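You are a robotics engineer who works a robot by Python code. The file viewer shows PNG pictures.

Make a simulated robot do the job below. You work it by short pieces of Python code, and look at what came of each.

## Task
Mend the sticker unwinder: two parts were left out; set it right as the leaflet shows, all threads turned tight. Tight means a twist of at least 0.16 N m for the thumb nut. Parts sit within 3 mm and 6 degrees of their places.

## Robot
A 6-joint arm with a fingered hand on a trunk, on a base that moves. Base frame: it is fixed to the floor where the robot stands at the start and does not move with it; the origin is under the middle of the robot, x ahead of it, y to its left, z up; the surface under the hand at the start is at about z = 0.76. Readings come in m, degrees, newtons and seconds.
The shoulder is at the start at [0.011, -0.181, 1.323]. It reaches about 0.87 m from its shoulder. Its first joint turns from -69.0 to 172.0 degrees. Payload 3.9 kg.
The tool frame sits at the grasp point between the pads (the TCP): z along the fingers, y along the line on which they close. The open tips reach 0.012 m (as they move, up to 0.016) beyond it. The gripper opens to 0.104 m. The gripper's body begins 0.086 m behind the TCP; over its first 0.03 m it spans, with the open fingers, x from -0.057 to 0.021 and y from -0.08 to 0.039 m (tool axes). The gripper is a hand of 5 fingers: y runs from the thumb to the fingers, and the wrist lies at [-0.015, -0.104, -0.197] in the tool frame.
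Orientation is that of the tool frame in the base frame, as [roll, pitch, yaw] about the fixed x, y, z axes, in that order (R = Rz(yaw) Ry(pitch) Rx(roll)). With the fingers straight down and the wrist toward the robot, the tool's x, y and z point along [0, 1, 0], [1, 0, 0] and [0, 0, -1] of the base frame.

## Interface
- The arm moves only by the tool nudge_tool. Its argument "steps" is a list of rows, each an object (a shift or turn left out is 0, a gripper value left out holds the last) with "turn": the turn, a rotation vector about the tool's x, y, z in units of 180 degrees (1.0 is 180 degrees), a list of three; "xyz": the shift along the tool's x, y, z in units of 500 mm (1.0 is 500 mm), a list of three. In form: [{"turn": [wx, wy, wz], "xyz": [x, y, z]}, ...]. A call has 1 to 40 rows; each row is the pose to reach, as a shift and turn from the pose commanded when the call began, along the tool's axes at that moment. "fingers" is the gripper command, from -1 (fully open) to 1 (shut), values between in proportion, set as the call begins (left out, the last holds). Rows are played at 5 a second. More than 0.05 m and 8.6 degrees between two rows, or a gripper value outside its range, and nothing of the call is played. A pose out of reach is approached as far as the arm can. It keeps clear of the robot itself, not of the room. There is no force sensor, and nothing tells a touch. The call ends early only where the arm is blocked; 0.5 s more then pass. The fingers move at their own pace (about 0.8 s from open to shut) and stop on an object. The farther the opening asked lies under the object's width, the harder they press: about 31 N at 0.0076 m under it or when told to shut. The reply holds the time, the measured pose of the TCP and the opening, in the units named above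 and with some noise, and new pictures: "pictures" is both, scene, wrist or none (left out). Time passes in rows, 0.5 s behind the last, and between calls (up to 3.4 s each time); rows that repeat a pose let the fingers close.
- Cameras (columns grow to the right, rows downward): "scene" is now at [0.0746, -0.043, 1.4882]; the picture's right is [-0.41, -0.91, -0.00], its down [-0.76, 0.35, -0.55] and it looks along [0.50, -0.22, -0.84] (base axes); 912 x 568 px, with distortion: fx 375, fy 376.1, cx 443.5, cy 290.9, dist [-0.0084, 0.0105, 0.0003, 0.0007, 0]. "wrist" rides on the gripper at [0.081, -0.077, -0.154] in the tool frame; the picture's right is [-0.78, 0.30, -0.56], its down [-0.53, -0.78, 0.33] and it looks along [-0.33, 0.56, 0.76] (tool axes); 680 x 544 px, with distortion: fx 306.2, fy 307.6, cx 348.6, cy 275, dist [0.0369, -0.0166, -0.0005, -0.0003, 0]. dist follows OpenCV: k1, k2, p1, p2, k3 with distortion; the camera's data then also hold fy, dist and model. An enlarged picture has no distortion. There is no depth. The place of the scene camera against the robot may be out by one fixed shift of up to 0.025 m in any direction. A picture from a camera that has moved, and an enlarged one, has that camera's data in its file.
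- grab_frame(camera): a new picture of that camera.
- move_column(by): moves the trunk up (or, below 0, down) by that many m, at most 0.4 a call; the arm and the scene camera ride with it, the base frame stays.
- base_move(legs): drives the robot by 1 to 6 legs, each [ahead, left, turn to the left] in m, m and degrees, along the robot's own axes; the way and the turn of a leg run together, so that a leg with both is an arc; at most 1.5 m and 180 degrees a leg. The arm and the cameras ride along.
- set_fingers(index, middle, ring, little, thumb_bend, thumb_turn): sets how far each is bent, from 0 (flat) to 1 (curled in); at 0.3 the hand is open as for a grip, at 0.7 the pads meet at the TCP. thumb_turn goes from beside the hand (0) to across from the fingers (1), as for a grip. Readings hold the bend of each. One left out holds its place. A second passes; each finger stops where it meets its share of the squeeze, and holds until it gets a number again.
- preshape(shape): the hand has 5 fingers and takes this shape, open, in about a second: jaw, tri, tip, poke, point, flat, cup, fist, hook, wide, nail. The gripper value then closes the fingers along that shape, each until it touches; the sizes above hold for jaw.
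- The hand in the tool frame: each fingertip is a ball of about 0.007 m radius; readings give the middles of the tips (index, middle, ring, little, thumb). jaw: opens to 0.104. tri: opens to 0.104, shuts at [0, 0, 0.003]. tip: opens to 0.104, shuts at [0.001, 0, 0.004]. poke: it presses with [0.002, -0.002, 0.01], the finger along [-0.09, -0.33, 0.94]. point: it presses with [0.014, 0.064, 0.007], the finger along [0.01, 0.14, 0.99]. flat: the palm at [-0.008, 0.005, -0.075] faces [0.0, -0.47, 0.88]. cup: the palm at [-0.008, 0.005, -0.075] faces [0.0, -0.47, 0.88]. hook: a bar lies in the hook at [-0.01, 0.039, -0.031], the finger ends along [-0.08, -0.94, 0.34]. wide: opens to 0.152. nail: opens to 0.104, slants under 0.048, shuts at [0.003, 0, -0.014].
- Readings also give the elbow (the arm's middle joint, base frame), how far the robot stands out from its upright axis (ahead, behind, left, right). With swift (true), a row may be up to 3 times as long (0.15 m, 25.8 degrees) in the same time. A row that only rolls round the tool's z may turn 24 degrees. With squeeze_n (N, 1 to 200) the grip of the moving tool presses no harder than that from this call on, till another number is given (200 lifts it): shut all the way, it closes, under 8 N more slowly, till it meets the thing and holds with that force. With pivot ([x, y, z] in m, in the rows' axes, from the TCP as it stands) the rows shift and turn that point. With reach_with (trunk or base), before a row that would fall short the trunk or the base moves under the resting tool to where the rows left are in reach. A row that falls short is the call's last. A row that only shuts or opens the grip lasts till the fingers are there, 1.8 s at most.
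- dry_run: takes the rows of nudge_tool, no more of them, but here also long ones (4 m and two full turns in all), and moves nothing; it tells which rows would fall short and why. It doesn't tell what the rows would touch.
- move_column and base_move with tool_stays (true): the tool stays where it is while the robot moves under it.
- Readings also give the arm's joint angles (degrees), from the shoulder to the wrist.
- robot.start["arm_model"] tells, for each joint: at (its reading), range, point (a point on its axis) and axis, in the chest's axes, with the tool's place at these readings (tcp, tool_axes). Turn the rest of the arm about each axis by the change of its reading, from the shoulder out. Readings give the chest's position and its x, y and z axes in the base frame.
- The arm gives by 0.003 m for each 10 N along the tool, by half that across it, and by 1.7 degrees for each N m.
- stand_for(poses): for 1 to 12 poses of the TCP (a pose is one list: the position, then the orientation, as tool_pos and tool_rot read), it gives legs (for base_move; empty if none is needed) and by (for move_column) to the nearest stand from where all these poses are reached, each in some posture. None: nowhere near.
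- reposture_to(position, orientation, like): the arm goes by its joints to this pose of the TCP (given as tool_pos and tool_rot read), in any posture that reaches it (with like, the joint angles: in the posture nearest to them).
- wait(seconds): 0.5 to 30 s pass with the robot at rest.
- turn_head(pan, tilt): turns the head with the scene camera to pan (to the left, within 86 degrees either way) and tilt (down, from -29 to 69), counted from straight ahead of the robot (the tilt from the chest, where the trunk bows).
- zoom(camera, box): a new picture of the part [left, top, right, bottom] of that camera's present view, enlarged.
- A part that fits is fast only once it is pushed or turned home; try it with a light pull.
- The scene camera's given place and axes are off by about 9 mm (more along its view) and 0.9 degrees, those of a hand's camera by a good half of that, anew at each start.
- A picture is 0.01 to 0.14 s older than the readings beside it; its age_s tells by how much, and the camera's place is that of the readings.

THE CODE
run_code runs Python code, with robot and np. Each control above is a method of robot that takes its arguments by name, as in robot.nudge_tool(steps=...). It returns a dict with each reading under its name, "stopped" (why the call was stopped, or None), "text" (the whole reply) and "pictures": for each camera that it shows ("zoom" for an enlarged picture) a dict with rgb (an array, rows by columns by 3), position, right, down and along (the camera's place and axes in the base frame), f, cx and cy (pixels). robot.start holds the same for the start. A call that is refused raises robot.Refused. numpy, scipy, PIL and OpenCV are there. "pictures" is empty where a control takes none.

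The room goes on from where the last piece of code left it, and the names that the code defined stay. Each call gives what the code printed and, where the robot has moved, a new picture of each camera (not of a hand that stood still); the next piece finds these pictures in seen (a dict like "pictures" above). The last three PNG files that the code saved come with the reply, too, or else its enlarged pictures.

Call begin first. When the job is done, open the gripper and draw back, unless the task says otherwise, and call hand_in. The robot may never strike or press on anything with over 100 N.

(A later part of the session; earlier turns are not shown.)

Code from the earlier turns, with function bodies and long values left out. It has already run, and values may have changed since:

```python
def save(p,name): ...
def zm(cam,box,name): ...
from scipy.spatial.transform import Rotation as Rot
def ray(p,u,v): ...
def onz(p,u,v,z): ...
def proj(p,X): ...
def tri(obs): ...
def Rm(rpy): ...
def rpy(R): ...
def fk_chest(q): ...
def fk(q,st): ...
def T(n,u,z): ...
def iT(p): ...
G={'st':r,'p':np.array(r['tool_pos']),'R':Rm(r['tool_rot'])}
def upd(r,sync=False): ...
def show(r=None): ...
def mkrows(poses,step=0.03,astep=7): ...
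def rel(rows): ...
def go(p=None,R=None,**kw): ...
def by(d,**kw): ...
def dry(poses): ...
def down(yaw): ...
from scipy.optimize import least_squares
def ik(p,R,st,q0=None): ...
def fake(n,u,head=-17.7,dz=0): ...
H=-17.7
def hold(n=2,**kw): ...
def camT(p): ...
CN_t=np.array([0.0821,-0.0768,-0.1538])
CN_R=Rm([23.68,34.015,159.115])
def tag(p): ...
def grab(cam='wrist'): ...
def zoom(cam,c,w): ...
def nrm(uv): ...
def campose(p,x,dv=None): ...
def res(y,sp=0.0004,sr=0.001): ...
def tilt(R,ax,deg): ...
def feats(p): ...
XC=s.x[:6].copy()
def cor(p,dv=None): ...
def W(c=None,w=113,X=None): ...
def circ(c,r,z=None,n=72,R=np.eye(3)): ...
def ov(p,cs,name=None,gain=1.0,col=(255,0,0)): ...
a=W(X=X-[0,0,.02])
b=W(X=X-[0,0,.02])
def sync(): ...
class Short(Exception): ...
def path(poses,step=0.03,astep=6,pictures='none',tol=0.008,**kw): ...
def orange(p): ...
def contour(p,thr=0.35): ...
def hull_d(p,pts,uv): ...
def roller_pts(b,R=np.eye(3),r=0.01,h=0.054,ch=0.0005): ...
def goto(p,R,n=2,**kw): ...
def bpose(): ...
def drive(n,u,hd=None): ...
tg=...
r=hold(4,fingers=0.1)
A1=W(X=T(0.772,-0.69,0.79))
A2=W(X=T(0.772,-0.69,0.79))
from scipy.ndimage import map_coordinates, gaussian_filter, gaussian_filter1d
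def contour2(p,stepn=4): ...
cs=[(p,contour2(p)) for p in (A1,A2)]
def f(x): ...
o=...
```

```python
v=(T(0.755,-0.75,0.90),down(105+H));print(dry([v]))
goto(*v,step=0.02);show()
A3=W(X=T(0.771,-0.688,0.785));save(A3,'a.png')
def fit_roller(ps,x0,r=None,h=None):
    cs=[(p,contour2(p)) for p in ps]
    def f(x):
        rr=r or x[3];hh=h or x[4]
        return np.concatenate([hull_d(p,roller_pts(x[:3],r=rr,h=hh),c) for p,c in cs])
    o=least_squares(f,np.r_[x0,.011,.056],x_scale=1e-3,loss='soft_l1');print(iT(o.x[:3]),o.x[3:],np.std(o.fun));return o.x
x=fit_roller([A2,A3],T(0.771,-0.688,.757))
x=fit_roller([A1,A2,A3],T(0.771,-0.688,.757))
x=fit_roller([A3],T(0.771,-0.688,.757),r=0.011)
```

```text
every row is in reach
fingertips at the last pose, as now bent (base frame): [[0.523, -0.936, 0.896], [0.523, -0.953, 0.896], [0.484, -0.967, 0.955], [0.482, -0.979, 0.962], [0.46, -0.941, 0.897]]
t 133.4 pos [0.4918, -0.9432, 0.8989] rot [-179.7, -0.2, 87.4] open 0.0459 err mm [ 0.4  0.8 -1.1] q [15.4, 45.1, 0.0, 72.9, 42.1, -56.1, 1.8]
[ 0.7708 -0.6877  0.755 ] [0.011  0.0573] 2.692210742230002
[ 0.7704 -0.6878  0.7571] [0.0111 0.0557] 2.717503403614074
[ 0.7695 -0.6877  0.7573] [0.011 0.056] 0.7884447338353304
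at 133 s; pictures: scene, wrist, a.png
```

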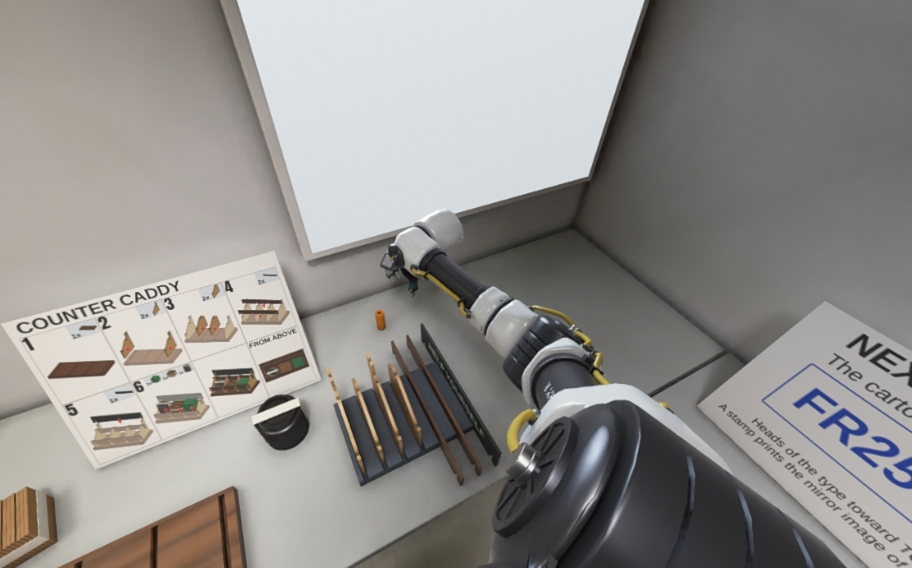

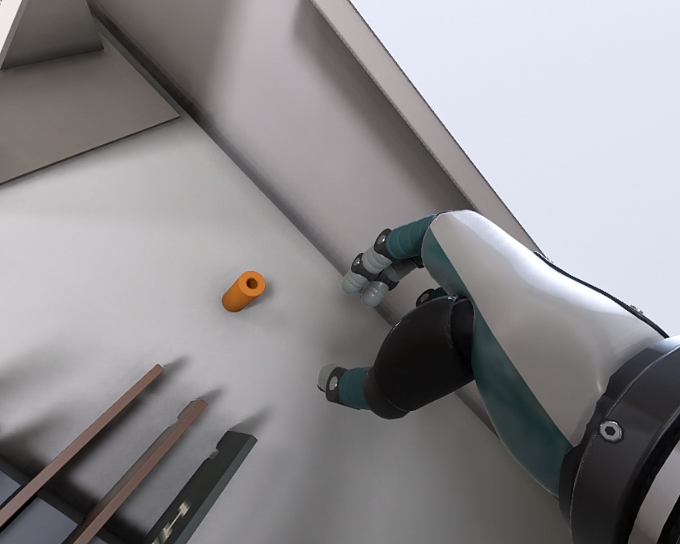

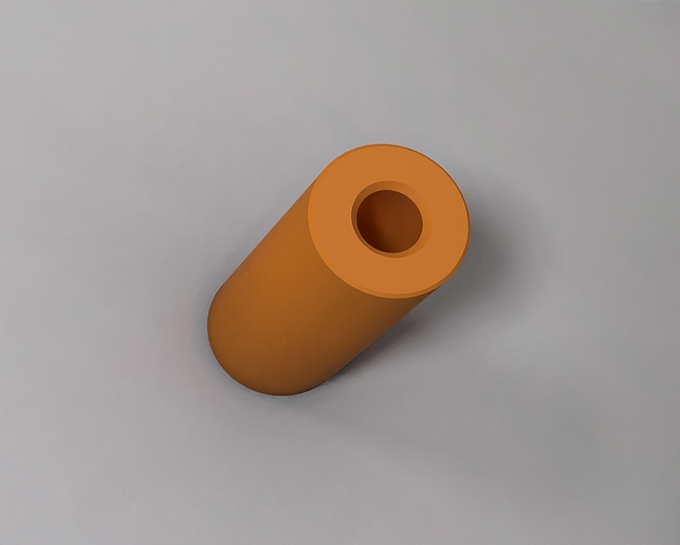

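```python
ZT=0.757
r2=T(0.7704,-0.6878,ZT);Rg=down(90+H)
def tcp_for(c,R,z,off=(0,0.001)):
    p=np.array(c,float)-R@np.array([off[0],off[1],0]);p[2]=z;return p
sync();go(tcp_for(r2,Rg,0.88),Rg,step=0.02)
goto(tcp_for(r2,Rg,0.835),Rg,step=0.015);show()
def sph(p,c,r=0.007,n=36):
    d=c-p['position'];d/=np.linalg.norm(d);e1=np.cross(d,[0,0,1.]);e1/=np.linalg.norm(e1);e2=np.cross(d,e1)
    return circ(c,r,n=n,R=np.stack([e1,e2,d],1))
def tips(p,idx=(0,1,4)):
    return [sph(p,p['tp']+p['tR']@np.array(G['st']['fingertips'][i])) for i in idx]
A4=W((335,335),170);ov(A4,tips(A4)+[circ(r2,.011,n=36),circ(r2,.011,ZT+.056,n=36)],'a.png');print(G['st']['fingertips'])
```

```text
t 137.9 pos [0.5244, -0.8882, 0.8336] rot [179.9, -0.1, 72.3] open 0.0459 err mm [ 0.4  0.9 -1.4] q [23.3, 28.7, 0.0, 60.2, 15.0, -50.8, 19.0]
[[0.008, 0.0307, 0.0041], [-0.0094, 0.031, 0.0038], [-0.0246, -0.0074, -0.0553], [-0.0371, -0.0078, -0.0619], [-0.0006, -0.032, 0.003]]
at 138 s; pictures: scene, wrist, a.png
```

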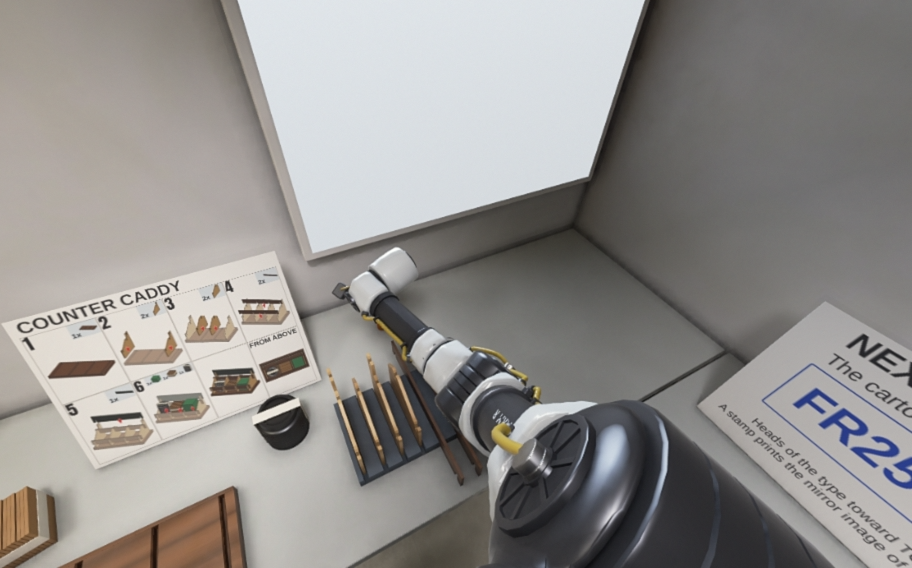

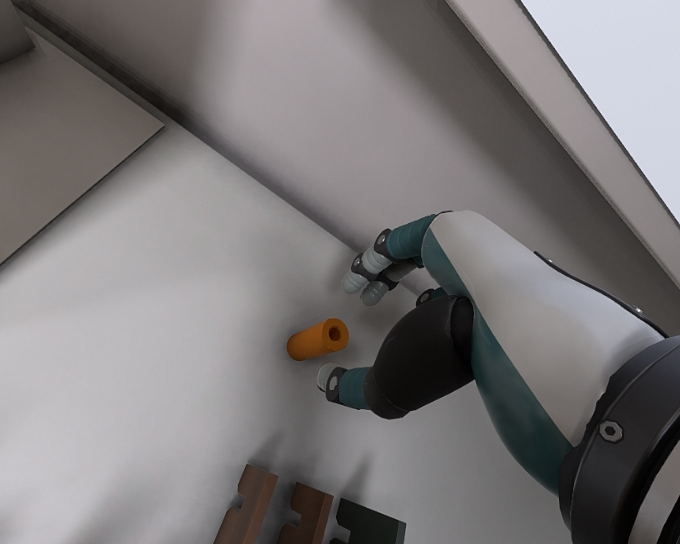

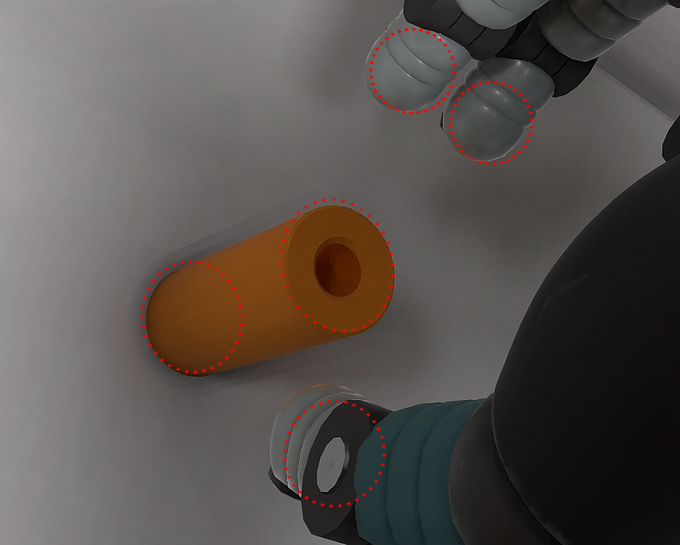

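```python
x=fit_roller([A4],r2,r=0.011);r2=np.r_[x[:2],ZT]*0.6+r2*0.4
goto(tcp_for(r2,Rg,0.801),Rg,step=0.008);show()
r=hold(3,fingers=0.42);print(r['opening'],r['fingertips'])
A5=W((335,335),130);ov(A5,tips(A5)+[circ(r2,.011,n=36),circ(r2,.011,ZT+.056,n=36)],'a.png')
```

```text
[ 0.7702 -0.689   0.756 ] [0.011  0.0564] 0.3503331887244435
t 140.7 pos [0.5235, -0.8883, 0.8021] rot [180.0, 0.3, 72.3] open 0.0459 err mm [-0.1  1.4  1.1] q [25.5, 26.6, 0.0, 51.6, 13.2, -44.4, 17.3]
0.0306 [[0.0086, 0.0227, 0.0044], [-0.0092, 0.0228, 0.0037], [-0.0254, -0.0071, -0.0559], [-0.0367, -0.0082, -0.0623], [0.0006, -0.0238, 0.003]]
at 142 s; pictures: scene, wrist, a.png
```

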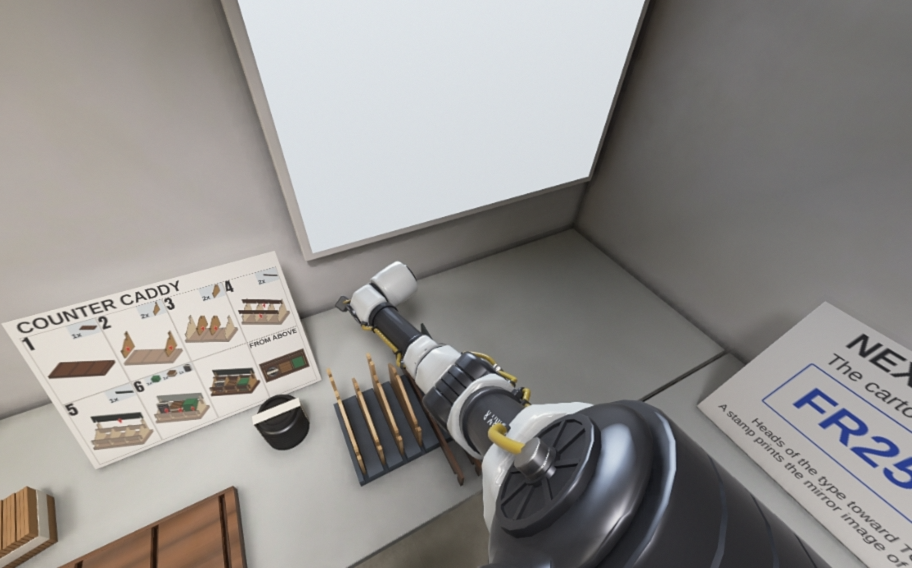

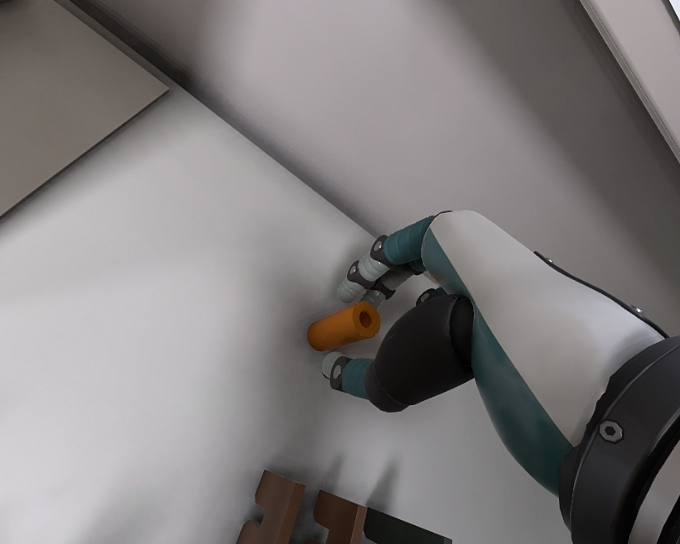

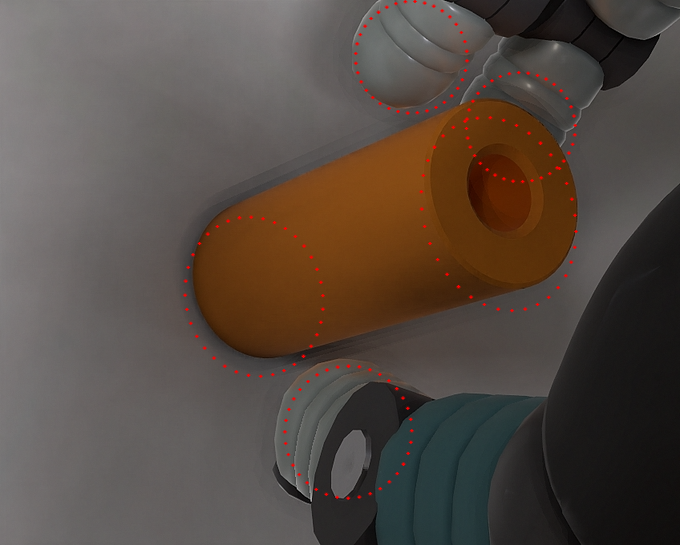

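```python
def in_tool(p):
    q=dict(p);q['position']=CN_t+XC[:3];Rc=CN_R@Rot.from_rotvec(XC[3:6]).as_matrix();q['right'],q['down'],q['along']=Rc.T;return q
def fit_roller_tool(p,x0=(0,0,0.044),free_tilt=True,c=None,mask=None):
    q=in_tool(p);c=contour2(p) if c is None else c
    def Rr(x): return Rot.from_rotvec([x[3],x[4],0]).as_matrix()@np.diag([1,-1,-1.])
    def f(x): return np.r_[hull_d(q,roller_pts(x[:3],Rr(x),r=.011,h=.056),c),x[3:]*(3 if free_tilt else 1e4)]
    o=least_squares(f,np.r_[x0,0,0],x_scale=1e-3,loss='cauchy',f_scale=3)
    o=least_squares(f,o.x,x_scale=1e-3,loss='cauchy',f_scale=0.7)
    b=o.x[:3];ax=Rr(o.x)[:,2]
    print('bottom',np.round(b*1e3,2),'top',np.round((b+ax*.056)*1e3,2),'tilt',np.round(np.degrees(o.x[3:]),2),'res',round(np.median(np.abs(o.fun)),2))
    return b,ax
fit_roller_tool(A5);fit_roller_tool(A5,free_tilt=False);fit_roller([A5],r2,r=.011);print(iT(A5['tp']),rpy(A5['tR']))
fit_roller_tool(A4,(0,0,.077));fit_roller_tool(A4,(0,0,.077),free_tilt=False)
for i in range(3):
    hold(2);show();p=W((345,330),113);fit_roller_tool(p,free_tilt=False)
```

```text
bottom [-0.88  4.53 45.07] top [ -1.21   4.79 -10.93] tilt [0.27 0.34] res 0.12
bottom [-0.74  4.34 44.48] top [ -0.74   4.34 -11.52] tilt [0. 0.] res 0.24
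[ 0.7732 -0.6885  0.7562] [0.012  0.0565] 0.540303853285903
[ 0.7684 -0.6873  0.8018] [-179.9336    0.2204   72.2441]
bottom [-1.42  1.6  78.21] top [-1.16  1.76 22.21] tilt [ 0.16 -0.27] res 0.08
bottom [-1.38  1.83 78.46] top [-1.37  1.83 22.46] tilt [ 0. -0.] res 0.25
t 142.7 pos [0.5233, -0.8887, 0.8018] rot [180.0, 0.3, 72.3] open 0.0304 err mm [-0.3  1.   0.8] q [25.5, 26.6, 0.0, 51.6, 13.3, -44.4, 17.3]
bottom [-0.73  4.35 44.45] top [ -0.73   4.36 -11.55] tilt [0. 0.] res 0.29
t 143.2 pos [0.5233, -0.8887, 0.8018] rot [180.0, 0.3, 72.3] open 0.0304 err mm [-0.3  1.   0.8] q [25.5, 26.6, 0.0, 51.6, 13.3, -44.4, 17.3]
bottom [-0.77  4.37 44.44] top [ -0.77   4.37 -11.56] tilt [0. 0.] res 0.29
t 143.7 pos [0.5233, -0.8887, 0.8018] rot [180.0, 0.3, 72.3] open 0.0304 err mm [-0.3  1.   0.8] q [25.5, 26.6, 0.0, 51.6, 13.3, -44.4, 17.3]
bottom [-0.78  4.37 44.43] top [ -0.78   4.37 -11.57] tilt [0. 0.] res 0.29
at 144 s; pictures: scene, wrist, 157_zoom.png, 159_zoom.png, 161_zoom.png
```

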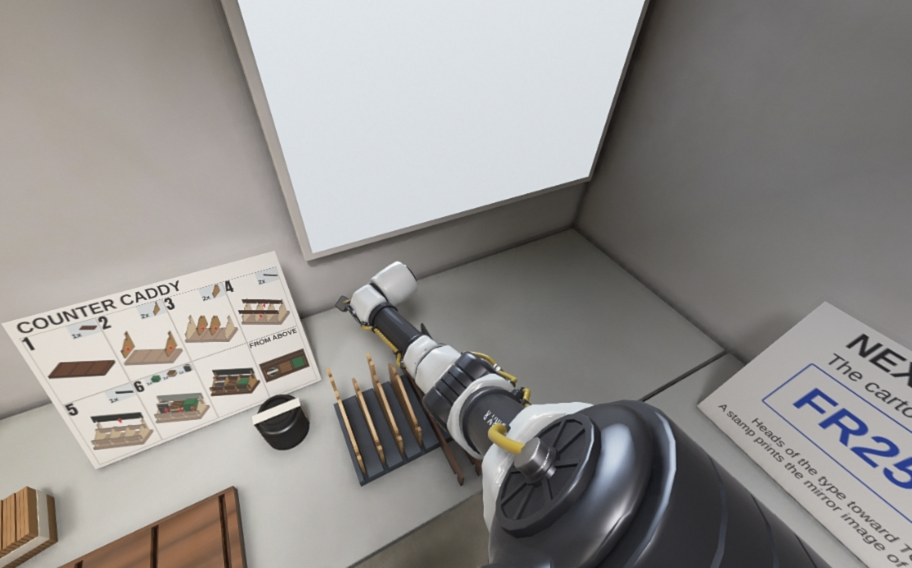

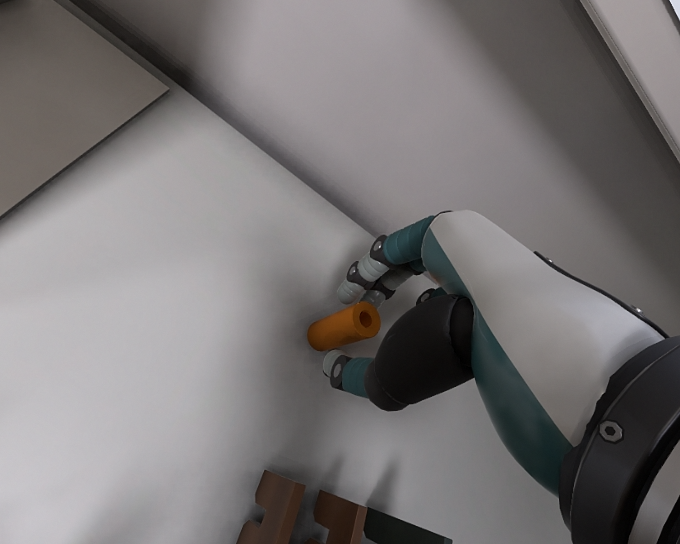

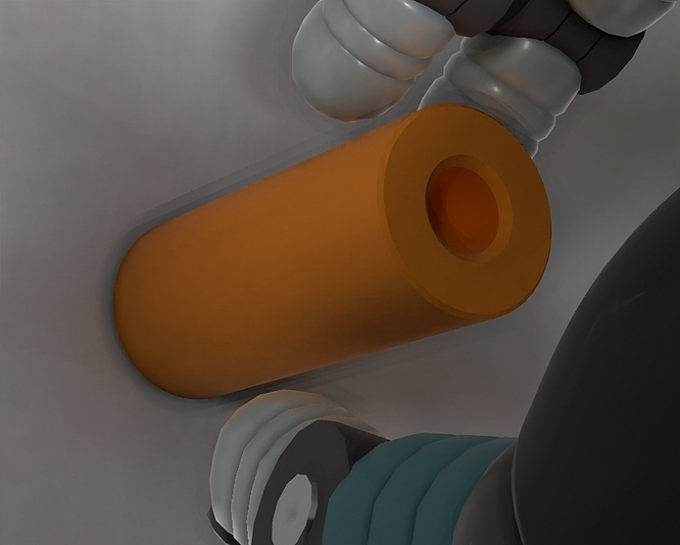

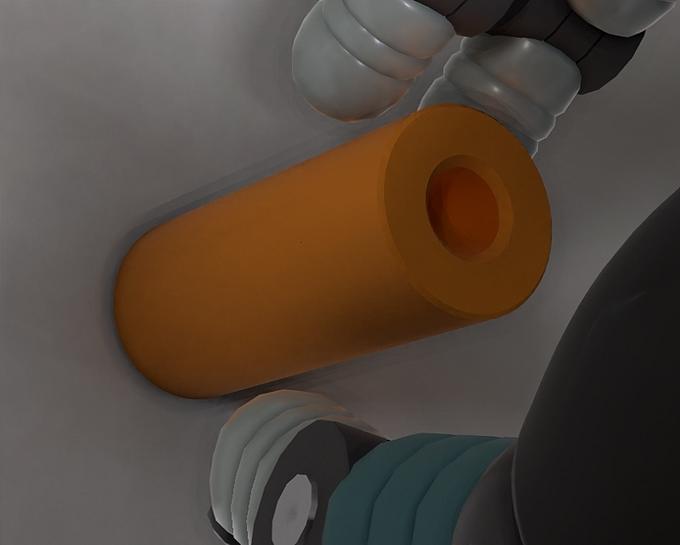

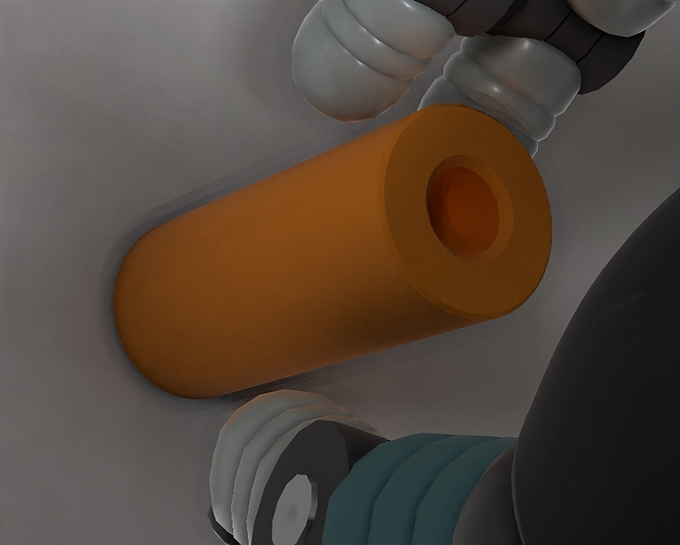

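```python
def byt(d,n=2,**kw):
    p=G['p']+G['R']@np.array(d,float);return path([(p,G['R'])]*n,**kw)
ref=np.array(G['st']['tool_pos'])
for d in [(0,.0015,0),(0,.0015,0),(-.0008,0,0),(0,0,.002),(0,0,-.002),(0,0,.002)]:
    byt(d);print('cmd',np.array(d)*1e3,'read',np.round(G['R'].T@(np.array(G['st']['tool_pos'])-ref)*1e3,1),G['st']['tool_rot'],end=' ')
    p=W((345,330),113);fit_roller_tool(p)
save(p,'a.png')
```

```text
cmd [0.  1.5 0. ] read [-0.3  2.3  0.7] [-179.9, 0.3, 72.3] bottom [-0.7   2.61 44.1 ] top [ -0.94   2.77 -11.9 ] tilt [0.17 0.25] res 0.12
cmd [0.  1.5 0. ] read [ 0.4  4.6 -0.3] [180.0, 0.3, 72.3] bottom [-0.72  1.21 44.01] top [ -0.97   1.41 -11.99] tilt [0.2  0.25] res 0.13
cmd [-0.8  0.   0. ] read [-0.6  4.3  1.1] [180.0, 0.3, 72.3] bottom [-0.23  0.8  43.73] top [ -0.48   0.98 -12.27] tilt [0.18 0.26] res 0.14
cmd [0. 0. 2.] read [-0.1  3.7  2.7] [180.0, 0.3, 72.3] bottom [-0.07  0.92 42.37] top [ -0.32   1.1  -13.63] tilt [0.18 0.26] res 0.12
cmd [ 0.  0. -2.] read [-0.1  6.  -0.2] [180.0, 0.3, 72.3] bottom [-0.42  0.13 43.64] top [ -0.66   0.32 -12.36] tilt [0.19 0.24] res 0.12
cmd [0. 0. 2.] read [-0.4  4.3  1.8] [180.0, 0.3, 72.3] bottom [ 0.27  0.94 43.04] top [ -0.01   1.13 -12.96] tilt [0.19 0.29] res 0.13
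at 147 s; pictures: scene, wrist, a.png
```

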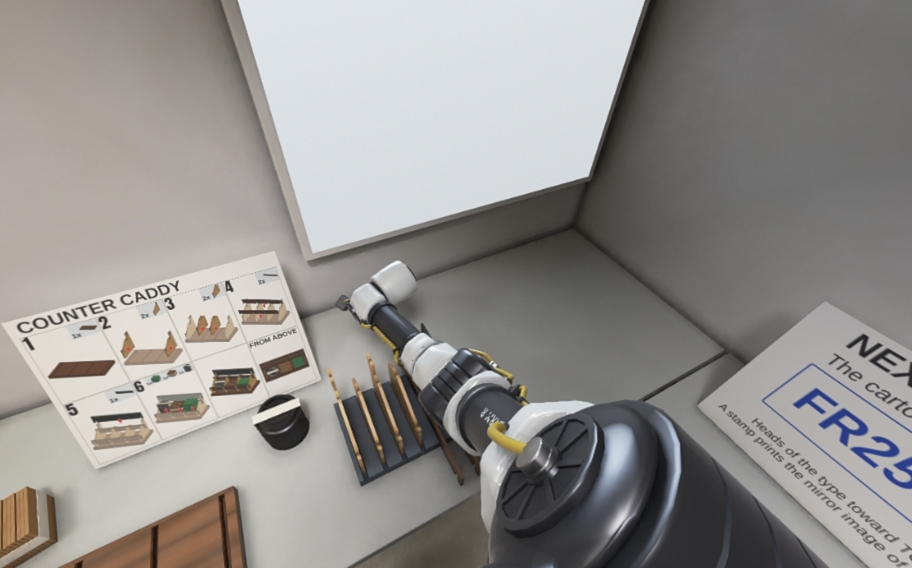

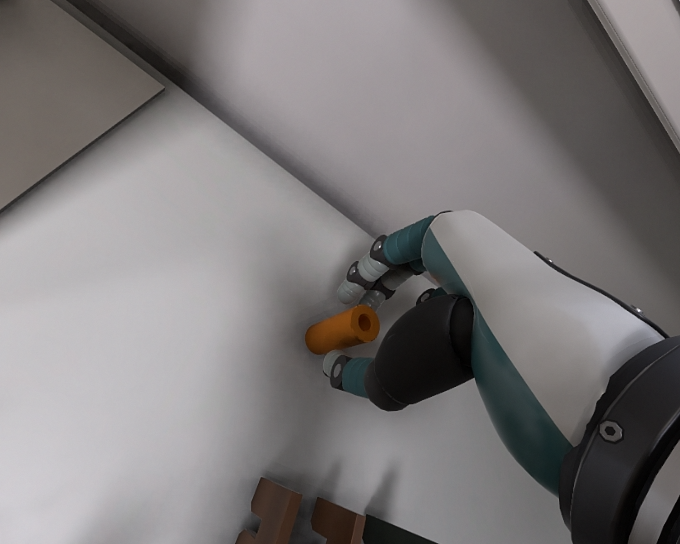

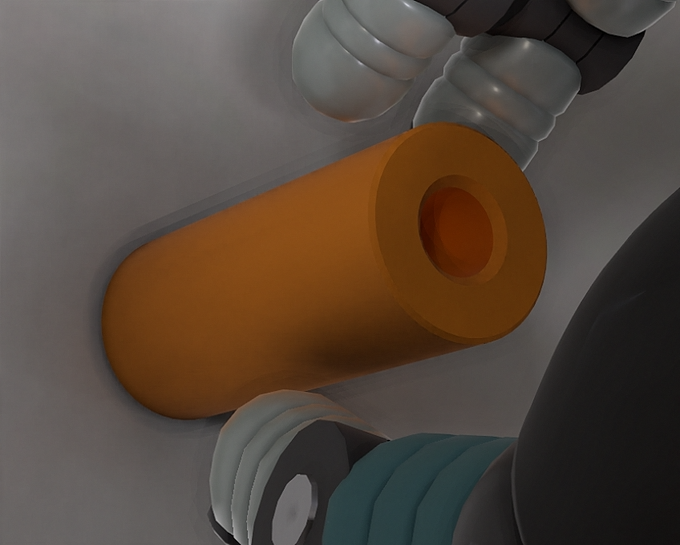

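```python
r=hold(1,fingers=1,squeeze_n=7);r=hold(3);print(r['opening'],r['fingertips'],r['bend'])
p=W((345,330),113);fit_roller_tool(p);save(p,'a.png')
```

```text
0.0149 [[0.0089, 0.0131, 0.0043], [-0.0089, 0.0131, 0.004], [-0.0251, -0.0067, -0.0632], [-0.0365, -0.0078, -0.0679], [0.0001, -0.0165, 0.0028]] [0.65, 0.66, 1.0, 1.0, 0.63, 1.0]
bottom [-0.02  0.51 42.63] top [  0.26   1.44 -13.36] tilt [ 0.95 -0.29] res 0.18
at 149 s; pictures: scene, wrist, a.png
```

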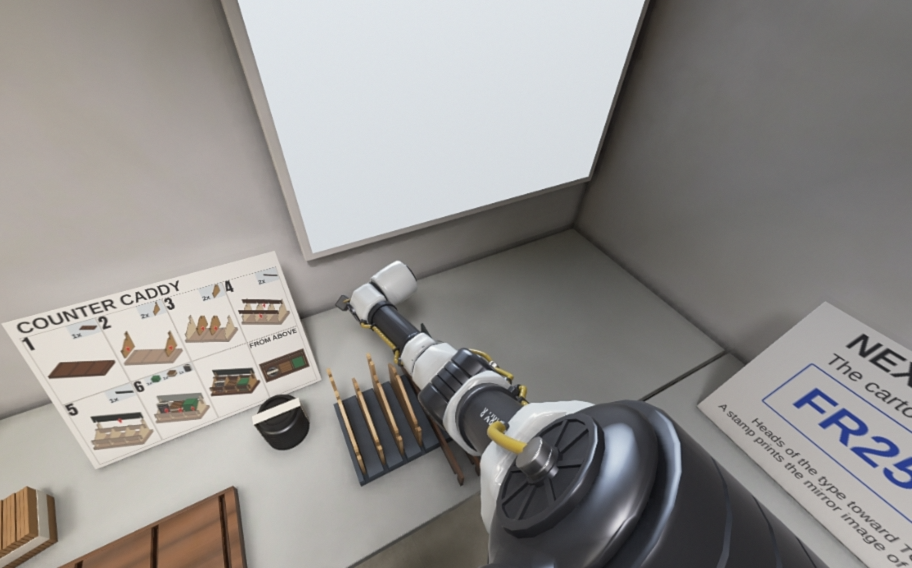

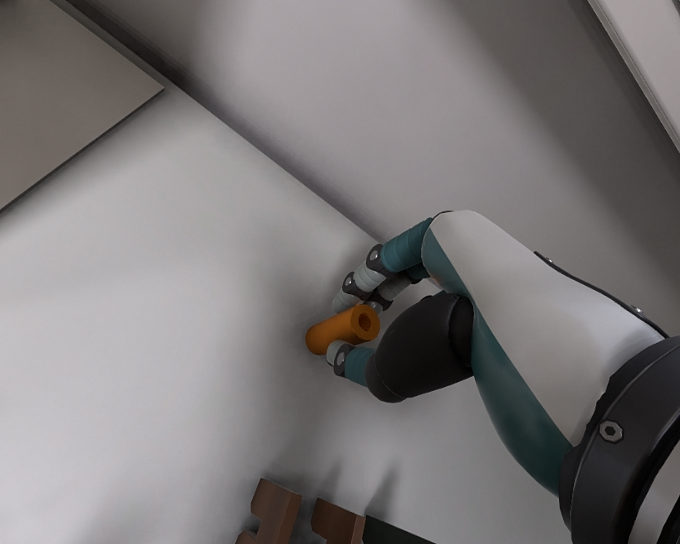

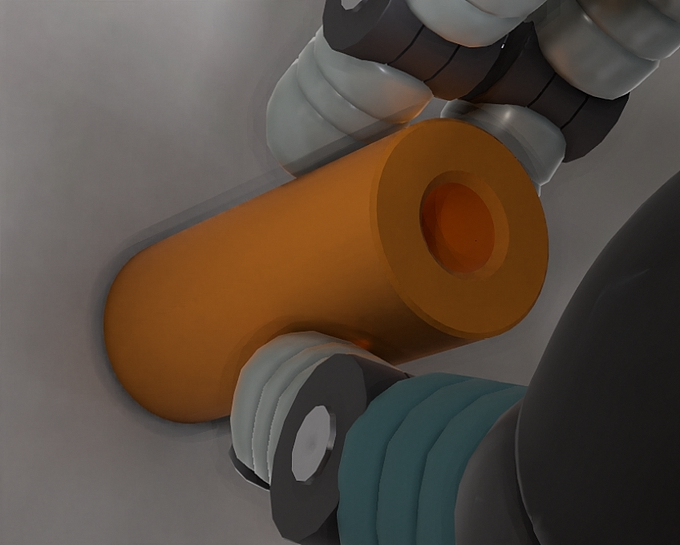

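```python
by([0,0,0.02],step=0.005);hold(2);p=W((345,330),113);fit_roller_tool(p);print(G['st']['opening'],G['st']['fingertips'])
by([0,0,0.06],step=0.012);hold(2);p=W((345,330),113);fit_roller_tool(p);save(p,'a.png');print(G['st']['opening'],G['st']['fingertips']);show()
```

```text
bottom [-0.81  0.55 42.75] top [  0.67   1.46 -13.23] tilt [ 0.93 -1.51] res 0.17
0.0148 [[0.0089, 0.0131, 0.0043], [-0.0089, 0.0131, 0.004], [-0.0248, -0.005, -0.0643], [-0.0366, -0.0056, -0.0702], [0.0001, -0.0165, 0.0028]]
bottom [ 0.65  0.63 42.75] top [ -0.27   0.95 -13.24] tilt [0.33 0.94] res 0.1
0.0144 [[0.0089, 0.0131, 0.0043], [-0.0089, 0.0131, 0.004], [-0.0248, -0.0051, -0.0647], [-0.0372, -0.0058, -0.0715], [0.0001, -0.0171, 0.0025]]
t 152.5 pos [0.5267, -0.8911, 0.8796] rot [179.9, 0.3, 72.3] open 0.0144 err mm [0.5 0.3 0.6] q [22.8, 31.3, 0.0, 68.1, 16.1, -58.3, 20.4]
at 153 s; pictures: scene, wrist, a.png
```

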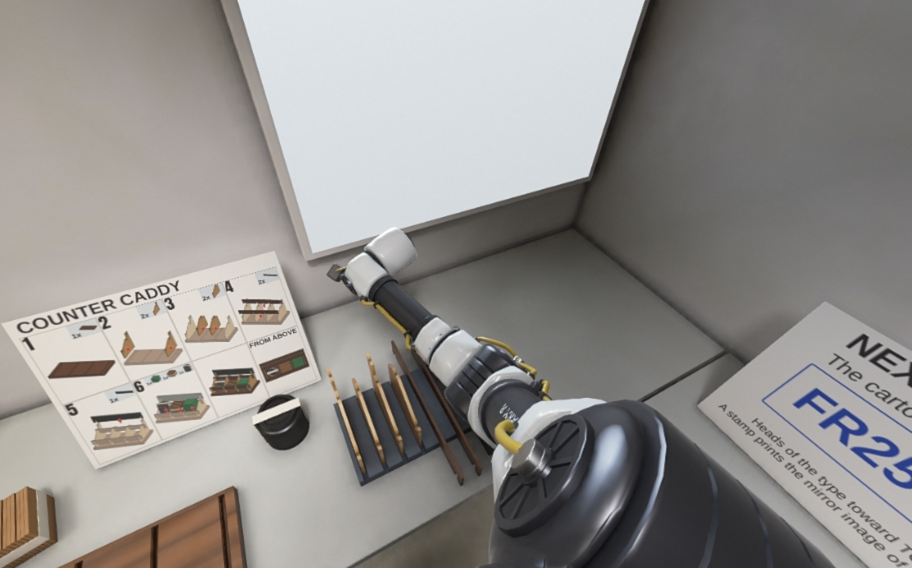

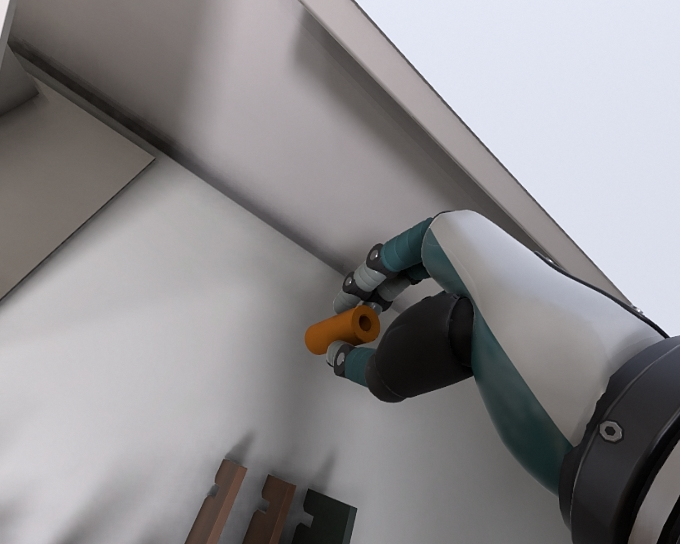

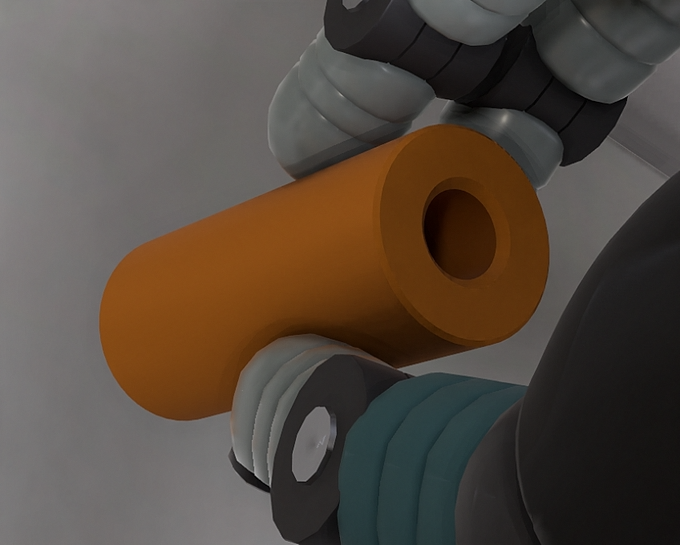

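```python
tg=[(T(0.74,-0.69,0.93),down(90+H)),(T(0.69,-0.67,0.98),down(92+H)),(T(0.63,-0.62,1.02),down(104+H)),(T(0.58,-0.57,1.045),down(118+H))]
print(dry(tg))
hold(1,squeeze_n=12,fingers=1)
path(tg,step=0.02);hold(1);show();p=W((345,330),113);fit_roller_tool(p)
r=robot.base_move(legs=[[0,0,-28.5],[-0.07,0,0]]);upd(r,True);print(bpose())
r=drive(-0.02,0.54,0)
r=upd(robot.turn_head(pan=-35,tilt=55));show();p=W((345,330),113);fit_roller_tool(p);save(p,'a.png')
```

```text
every row is in reach
fingertips at the last pose, as now bent (base frame): [[0.39, -0.706, 1.041], [0.394, -0.724, 1.041], [0.379, -0.743, 1.11], [0.38, -0.755, 1.116], [0.362, -0.721, 1.042]]
t 158.1 pos [0.3776, -0.7165, 1.0446] rot [-180.0, -0.1, 100.3] open 0.0127 err mm [-1.7  2.8 -0.4] q [2.9, 42.9, 0.0, 132.1, 33.8, -89.4, 27.4]
bottom [ 0.02  0.45 42.76] top [  0.97   1.03 -13.23] tilt [ 0.59 -0.97] res 0.11
[-0.0137 -0.4773  0.1   ]
None  [-0.0151  0.5183 -0.2   ]
t 167.8 pos [0.4371, 0.0624, 1.0441] rot [-180.0, 0.3, 71.7] open 0.0119 err mm [-0.3  0.7  0.4] q [3.0, 42.3, 0.0, 132.2, 33.3, -90.0, 26.9]
bottom [-1.22  0.03 42.68] top [  0.87   0.97 -13.27] tilt [ 0.96 -2.13] res 0.49
at 168 s; pictures: scene, wrist, a.png
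```

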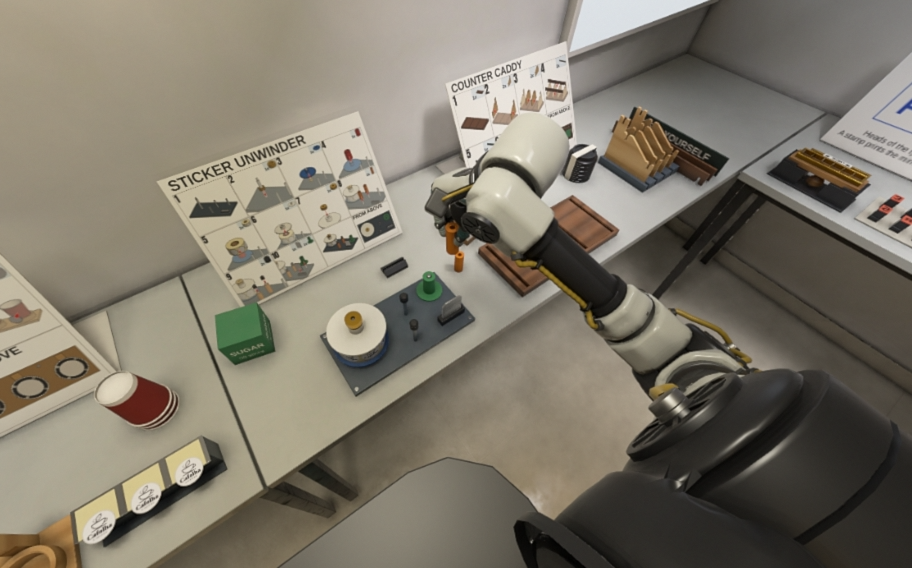

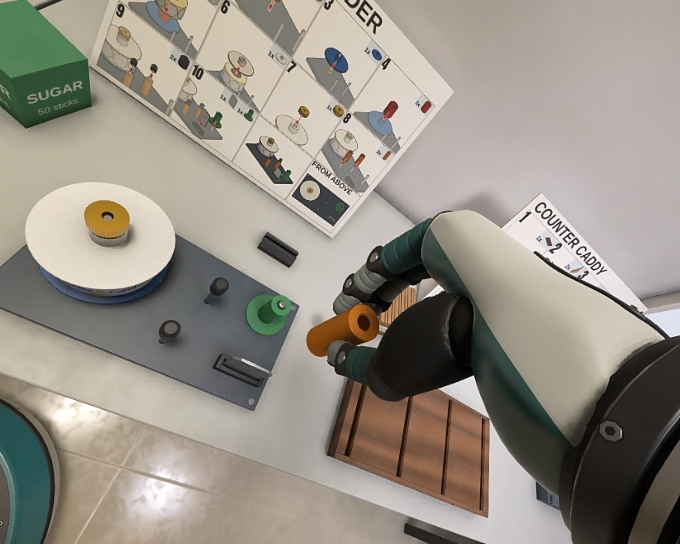

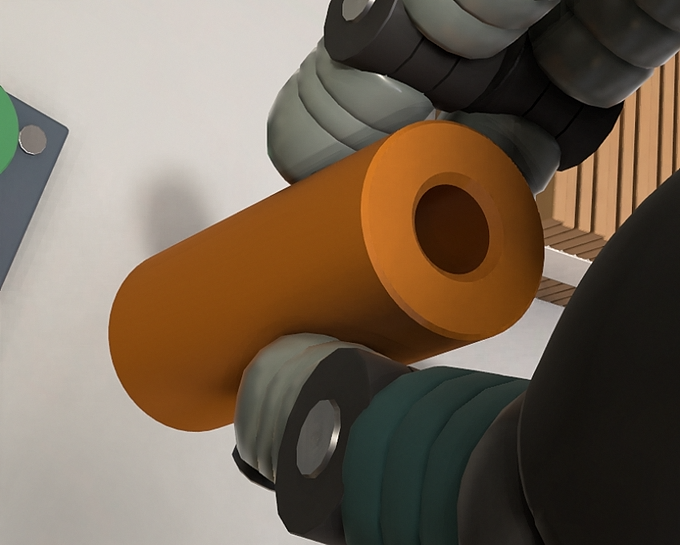

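```python
Wc=cor(grab())
for n,uv,zz in [('plateFR',(254,410),.769),('plateBR',(300,304),.769),('trayFL',(328,453),.772),('trayL',(347,378),.772),('capF',(172,328),.845),('capB',(221,283),.845),('nut',(106.5,215),.876),('holder',(278,248),.775)]: print(n,iT(onz(Wc,*uv,zz)))
Rg=down(100+H)
def goto(p,R,**kw):
    go(p,R,**kw);return hold(2)
spot2=T(0.40,0.085,ZT)
goto(tcp_for(spot2,Rg,0.90),Rg,step=0.02);show();p=W((345,330),113);b,ax=fit_roller_tool(p)
goto(tcp_for(spot2,Rg,0.825),Rg,step=0.012);show();p=W((345,330),113);b,ax=fit_roller_tool(p);save(p,'a.png')
```

```text
plateFR [0.3651 0.1408 0.769 ]
plateBR [0.5259 0.1437 0.769 ]
trayFL [0.3529 0.0179 0.772 ]
trayL [0.4574 0.0236 0.772 ]
capF [0.3942 0.2777 0.845 ]
capB [0.4602 0.2626 0.845 ]
nut [0.4499 0.3767 0.876 ]
holder [0.5865 0.2171 0.775 ]
t 170.9 pos [0.4074, -0.0397, 0.9008] rot [179.9, 0.2, 82.3] open 0.0118 err mm [1.5 0.7 0.8] q [-10.1, 52.8, 0.0, 105.5, 49.6, -52.3, 2.7]
bottom [-1.28  0.06 42.72] top [  0.92   0.98 -13.22] tilt [ 0.94 -2.25] res 0.19
t 174.1 pos [0.4077, -0.0409, 0.8249] rot [179.9, 0.2, 82.3] open 0.0139 err mm [ 1.8 -0.5 -0.1] q [-5.7, 40.6, 0.0, 93.7, 46.1, -50.2, -10.1]
bottom [-0.01  0.48 42.56] top [  0.33   1.69 -13.43] tilt [ 1.23 -0.34] res 0.1
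at 174 s; pictures: scene, wrist, a.png
```

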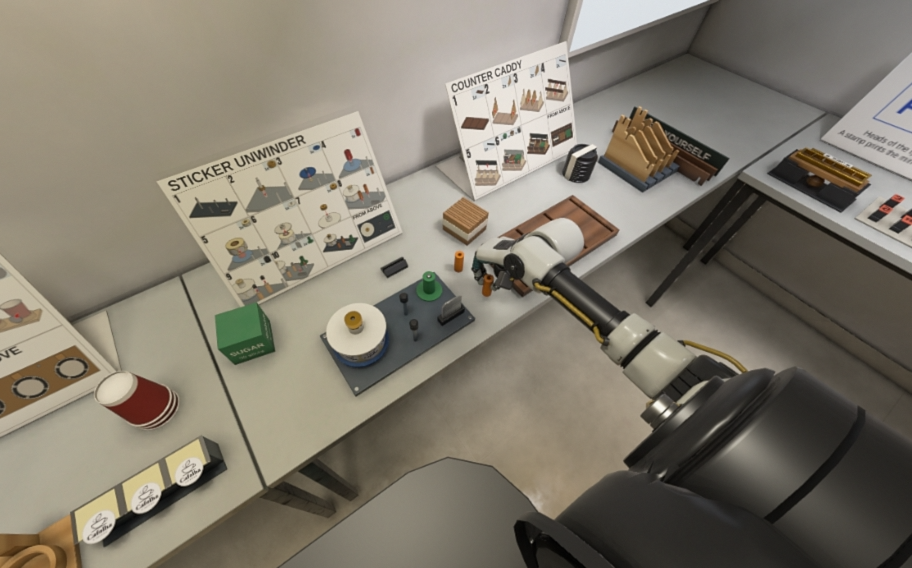

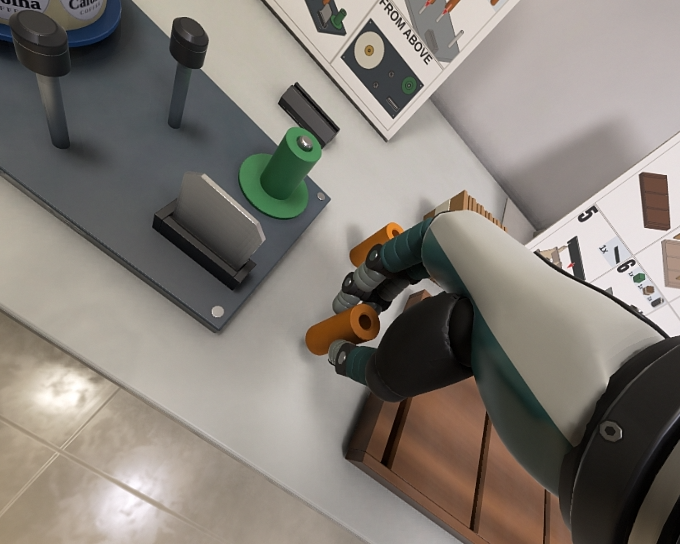

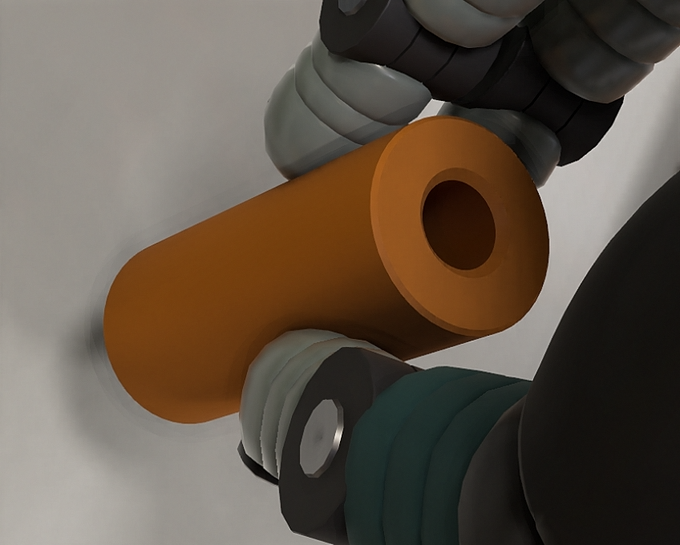

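```python
goto(tcp_for(spot2,Rg,0.806),Rg,step=0.008)
for i in range(8):
    r=hold(2);print(r['t'],r['opening'],np.array(r['fingertips'])[[0,1,4]].ravel()*1e3,end=' ');p=W((345,330),113);b,ax=fit_roller_tool(p)
save(p,'a.png')
```

```text
176.0 0.0139 [  9.1  13.4   3.7  -8.5  12.2   4.4   0.3 -16.1   3.1] bottom [ 0.37  0.51 42.45] top [  0.3    1.93 -13.53] tilt [1.45 0.07] res 0.17
176.5 0.014 [  9.1  13.4   3.7  -8.5  12.2   4.4   1.4 -16.1   3.3] bottom [ 0.75  0.55 42.44] top [  0.75   1.74 -13.55] tilt [1.22 0.  ] res 0.2
177.0 0.014 [  9.1  13.4   3.7  -8.5  12.2   4.4   1.4 -16.1   3.3] bottom [ 0.75  0.56 42.45] top [  0.74   1.75 -13.54] tilt [1.22 0.01] res 0.2
177.5 0.014 [  9.1  13.4   3.7  -8.5  12.2   4.4   1.4 -16.1   3.3] bottom [ 0.74  0.57 42.43] top [  0.76   1.74 -13.56] tilt [ 1.2  -0.02] res 0.18
178.0 0.014 [  9.1  13.4   3.7  -8.5  12.2   4.4   1.4 -16.1   3.3] bottom [ 0.74  0.56 42.44] top [  0.75   1.74 -13.55] tilt [ 1.21 -0.01] res 0.19
178.5 0.014 [  9.1  13.4   3.7  -8.5  12.2   4.4   1.4 -16.1   3.3] bottom [ 0.74  0.56 42.42] top [  0.76   1.73 -13.57] tilt [ 1.2  -0.03] res 0.19
179.0 0.014 [  9.1  13.4   3.7  -8.5  12.2   4.4   1.4 -16.1   3.3] bottom [ 0.76  0.55 42.43] top [  0.75   1.75 -13.55] tilt [1.22 0.01] res 0.21
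179.5 0.0134 [  9.1  13.4   3.7  -8.5  12.2   4.4   1.4 -16.1   3.3] bottom [ 0.62  0.61 42.42] top [  0.76   1.68 -13.57] tilt [ 1.1  -0.15] res 0.18
at 180 s; pictures: scene, wrist, a.png
```

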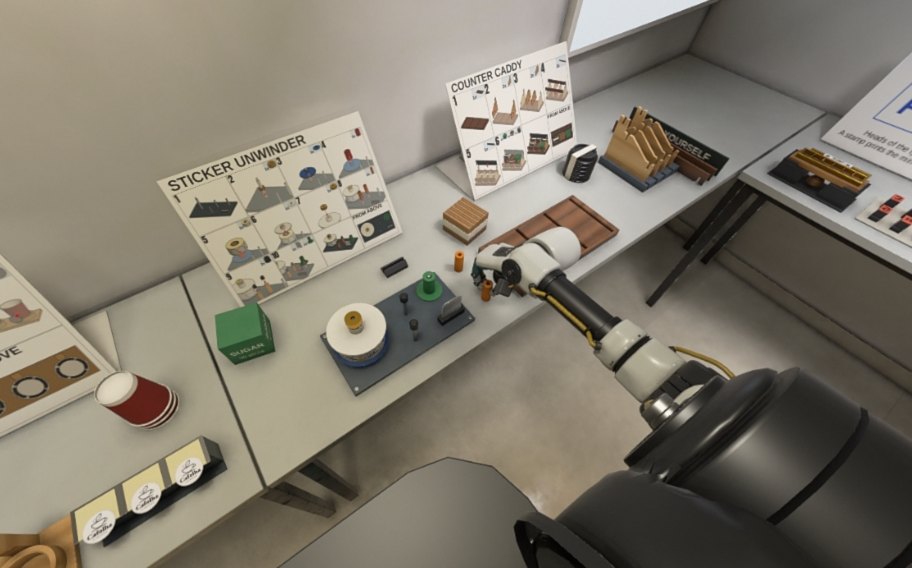

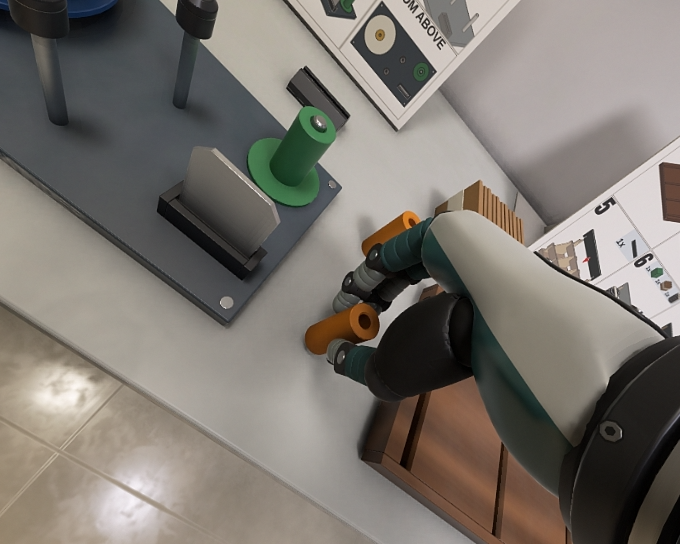

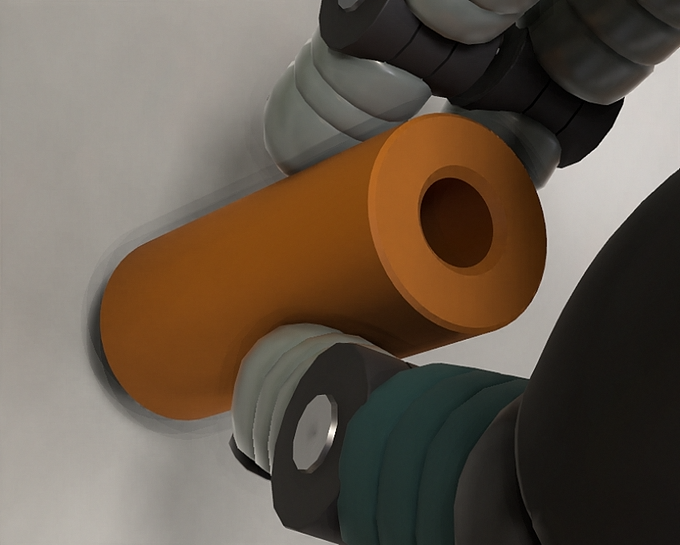

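```python
for zz in [0.802,0.8005,0.799]:
    goto(tcp_for(spot2,Rg,zz),Rg,step=0.002);print(G['st']['tool_pos'],end=' ');p=W((345,330),113);b,ax=fit_roller_tool(p)
save(p,'a.png')
hold(2,fingers=1,squeeze_n=3)
r=hold(3,fingers=0.4);print(r['opening']);p=W((345,330),113);b,ax=fit_roller_tool(p);save(p,'b.png')
```

```text
[0.406, -0.0389, 0.8021] bottom [ 0.75  0.55 42.73] top [  0.48   2.02 -13.25] tilt [1.5  0.28] res 0.4
[0.4055, -0.0408, 0.8002] bottom [ 0.45  0.64 42.67] top [  0.15   2.12 -13.31] tilt [1.52 0.31] res 0.25
[0.4054, -0.0404, 0.7998] bottom [ 0.31  0.78 42.58] top [  0.25   2.02 -13.4 ] tilt [1.27 0.06] res 0.23
0.0307
bottom [ 0.09  0.29 42.67] top [  0.08   0.42 -13.33] tilt [0.14 0.01] res 0.07
at 185 s; pictures: scene, wrist, a.png, b.png
```

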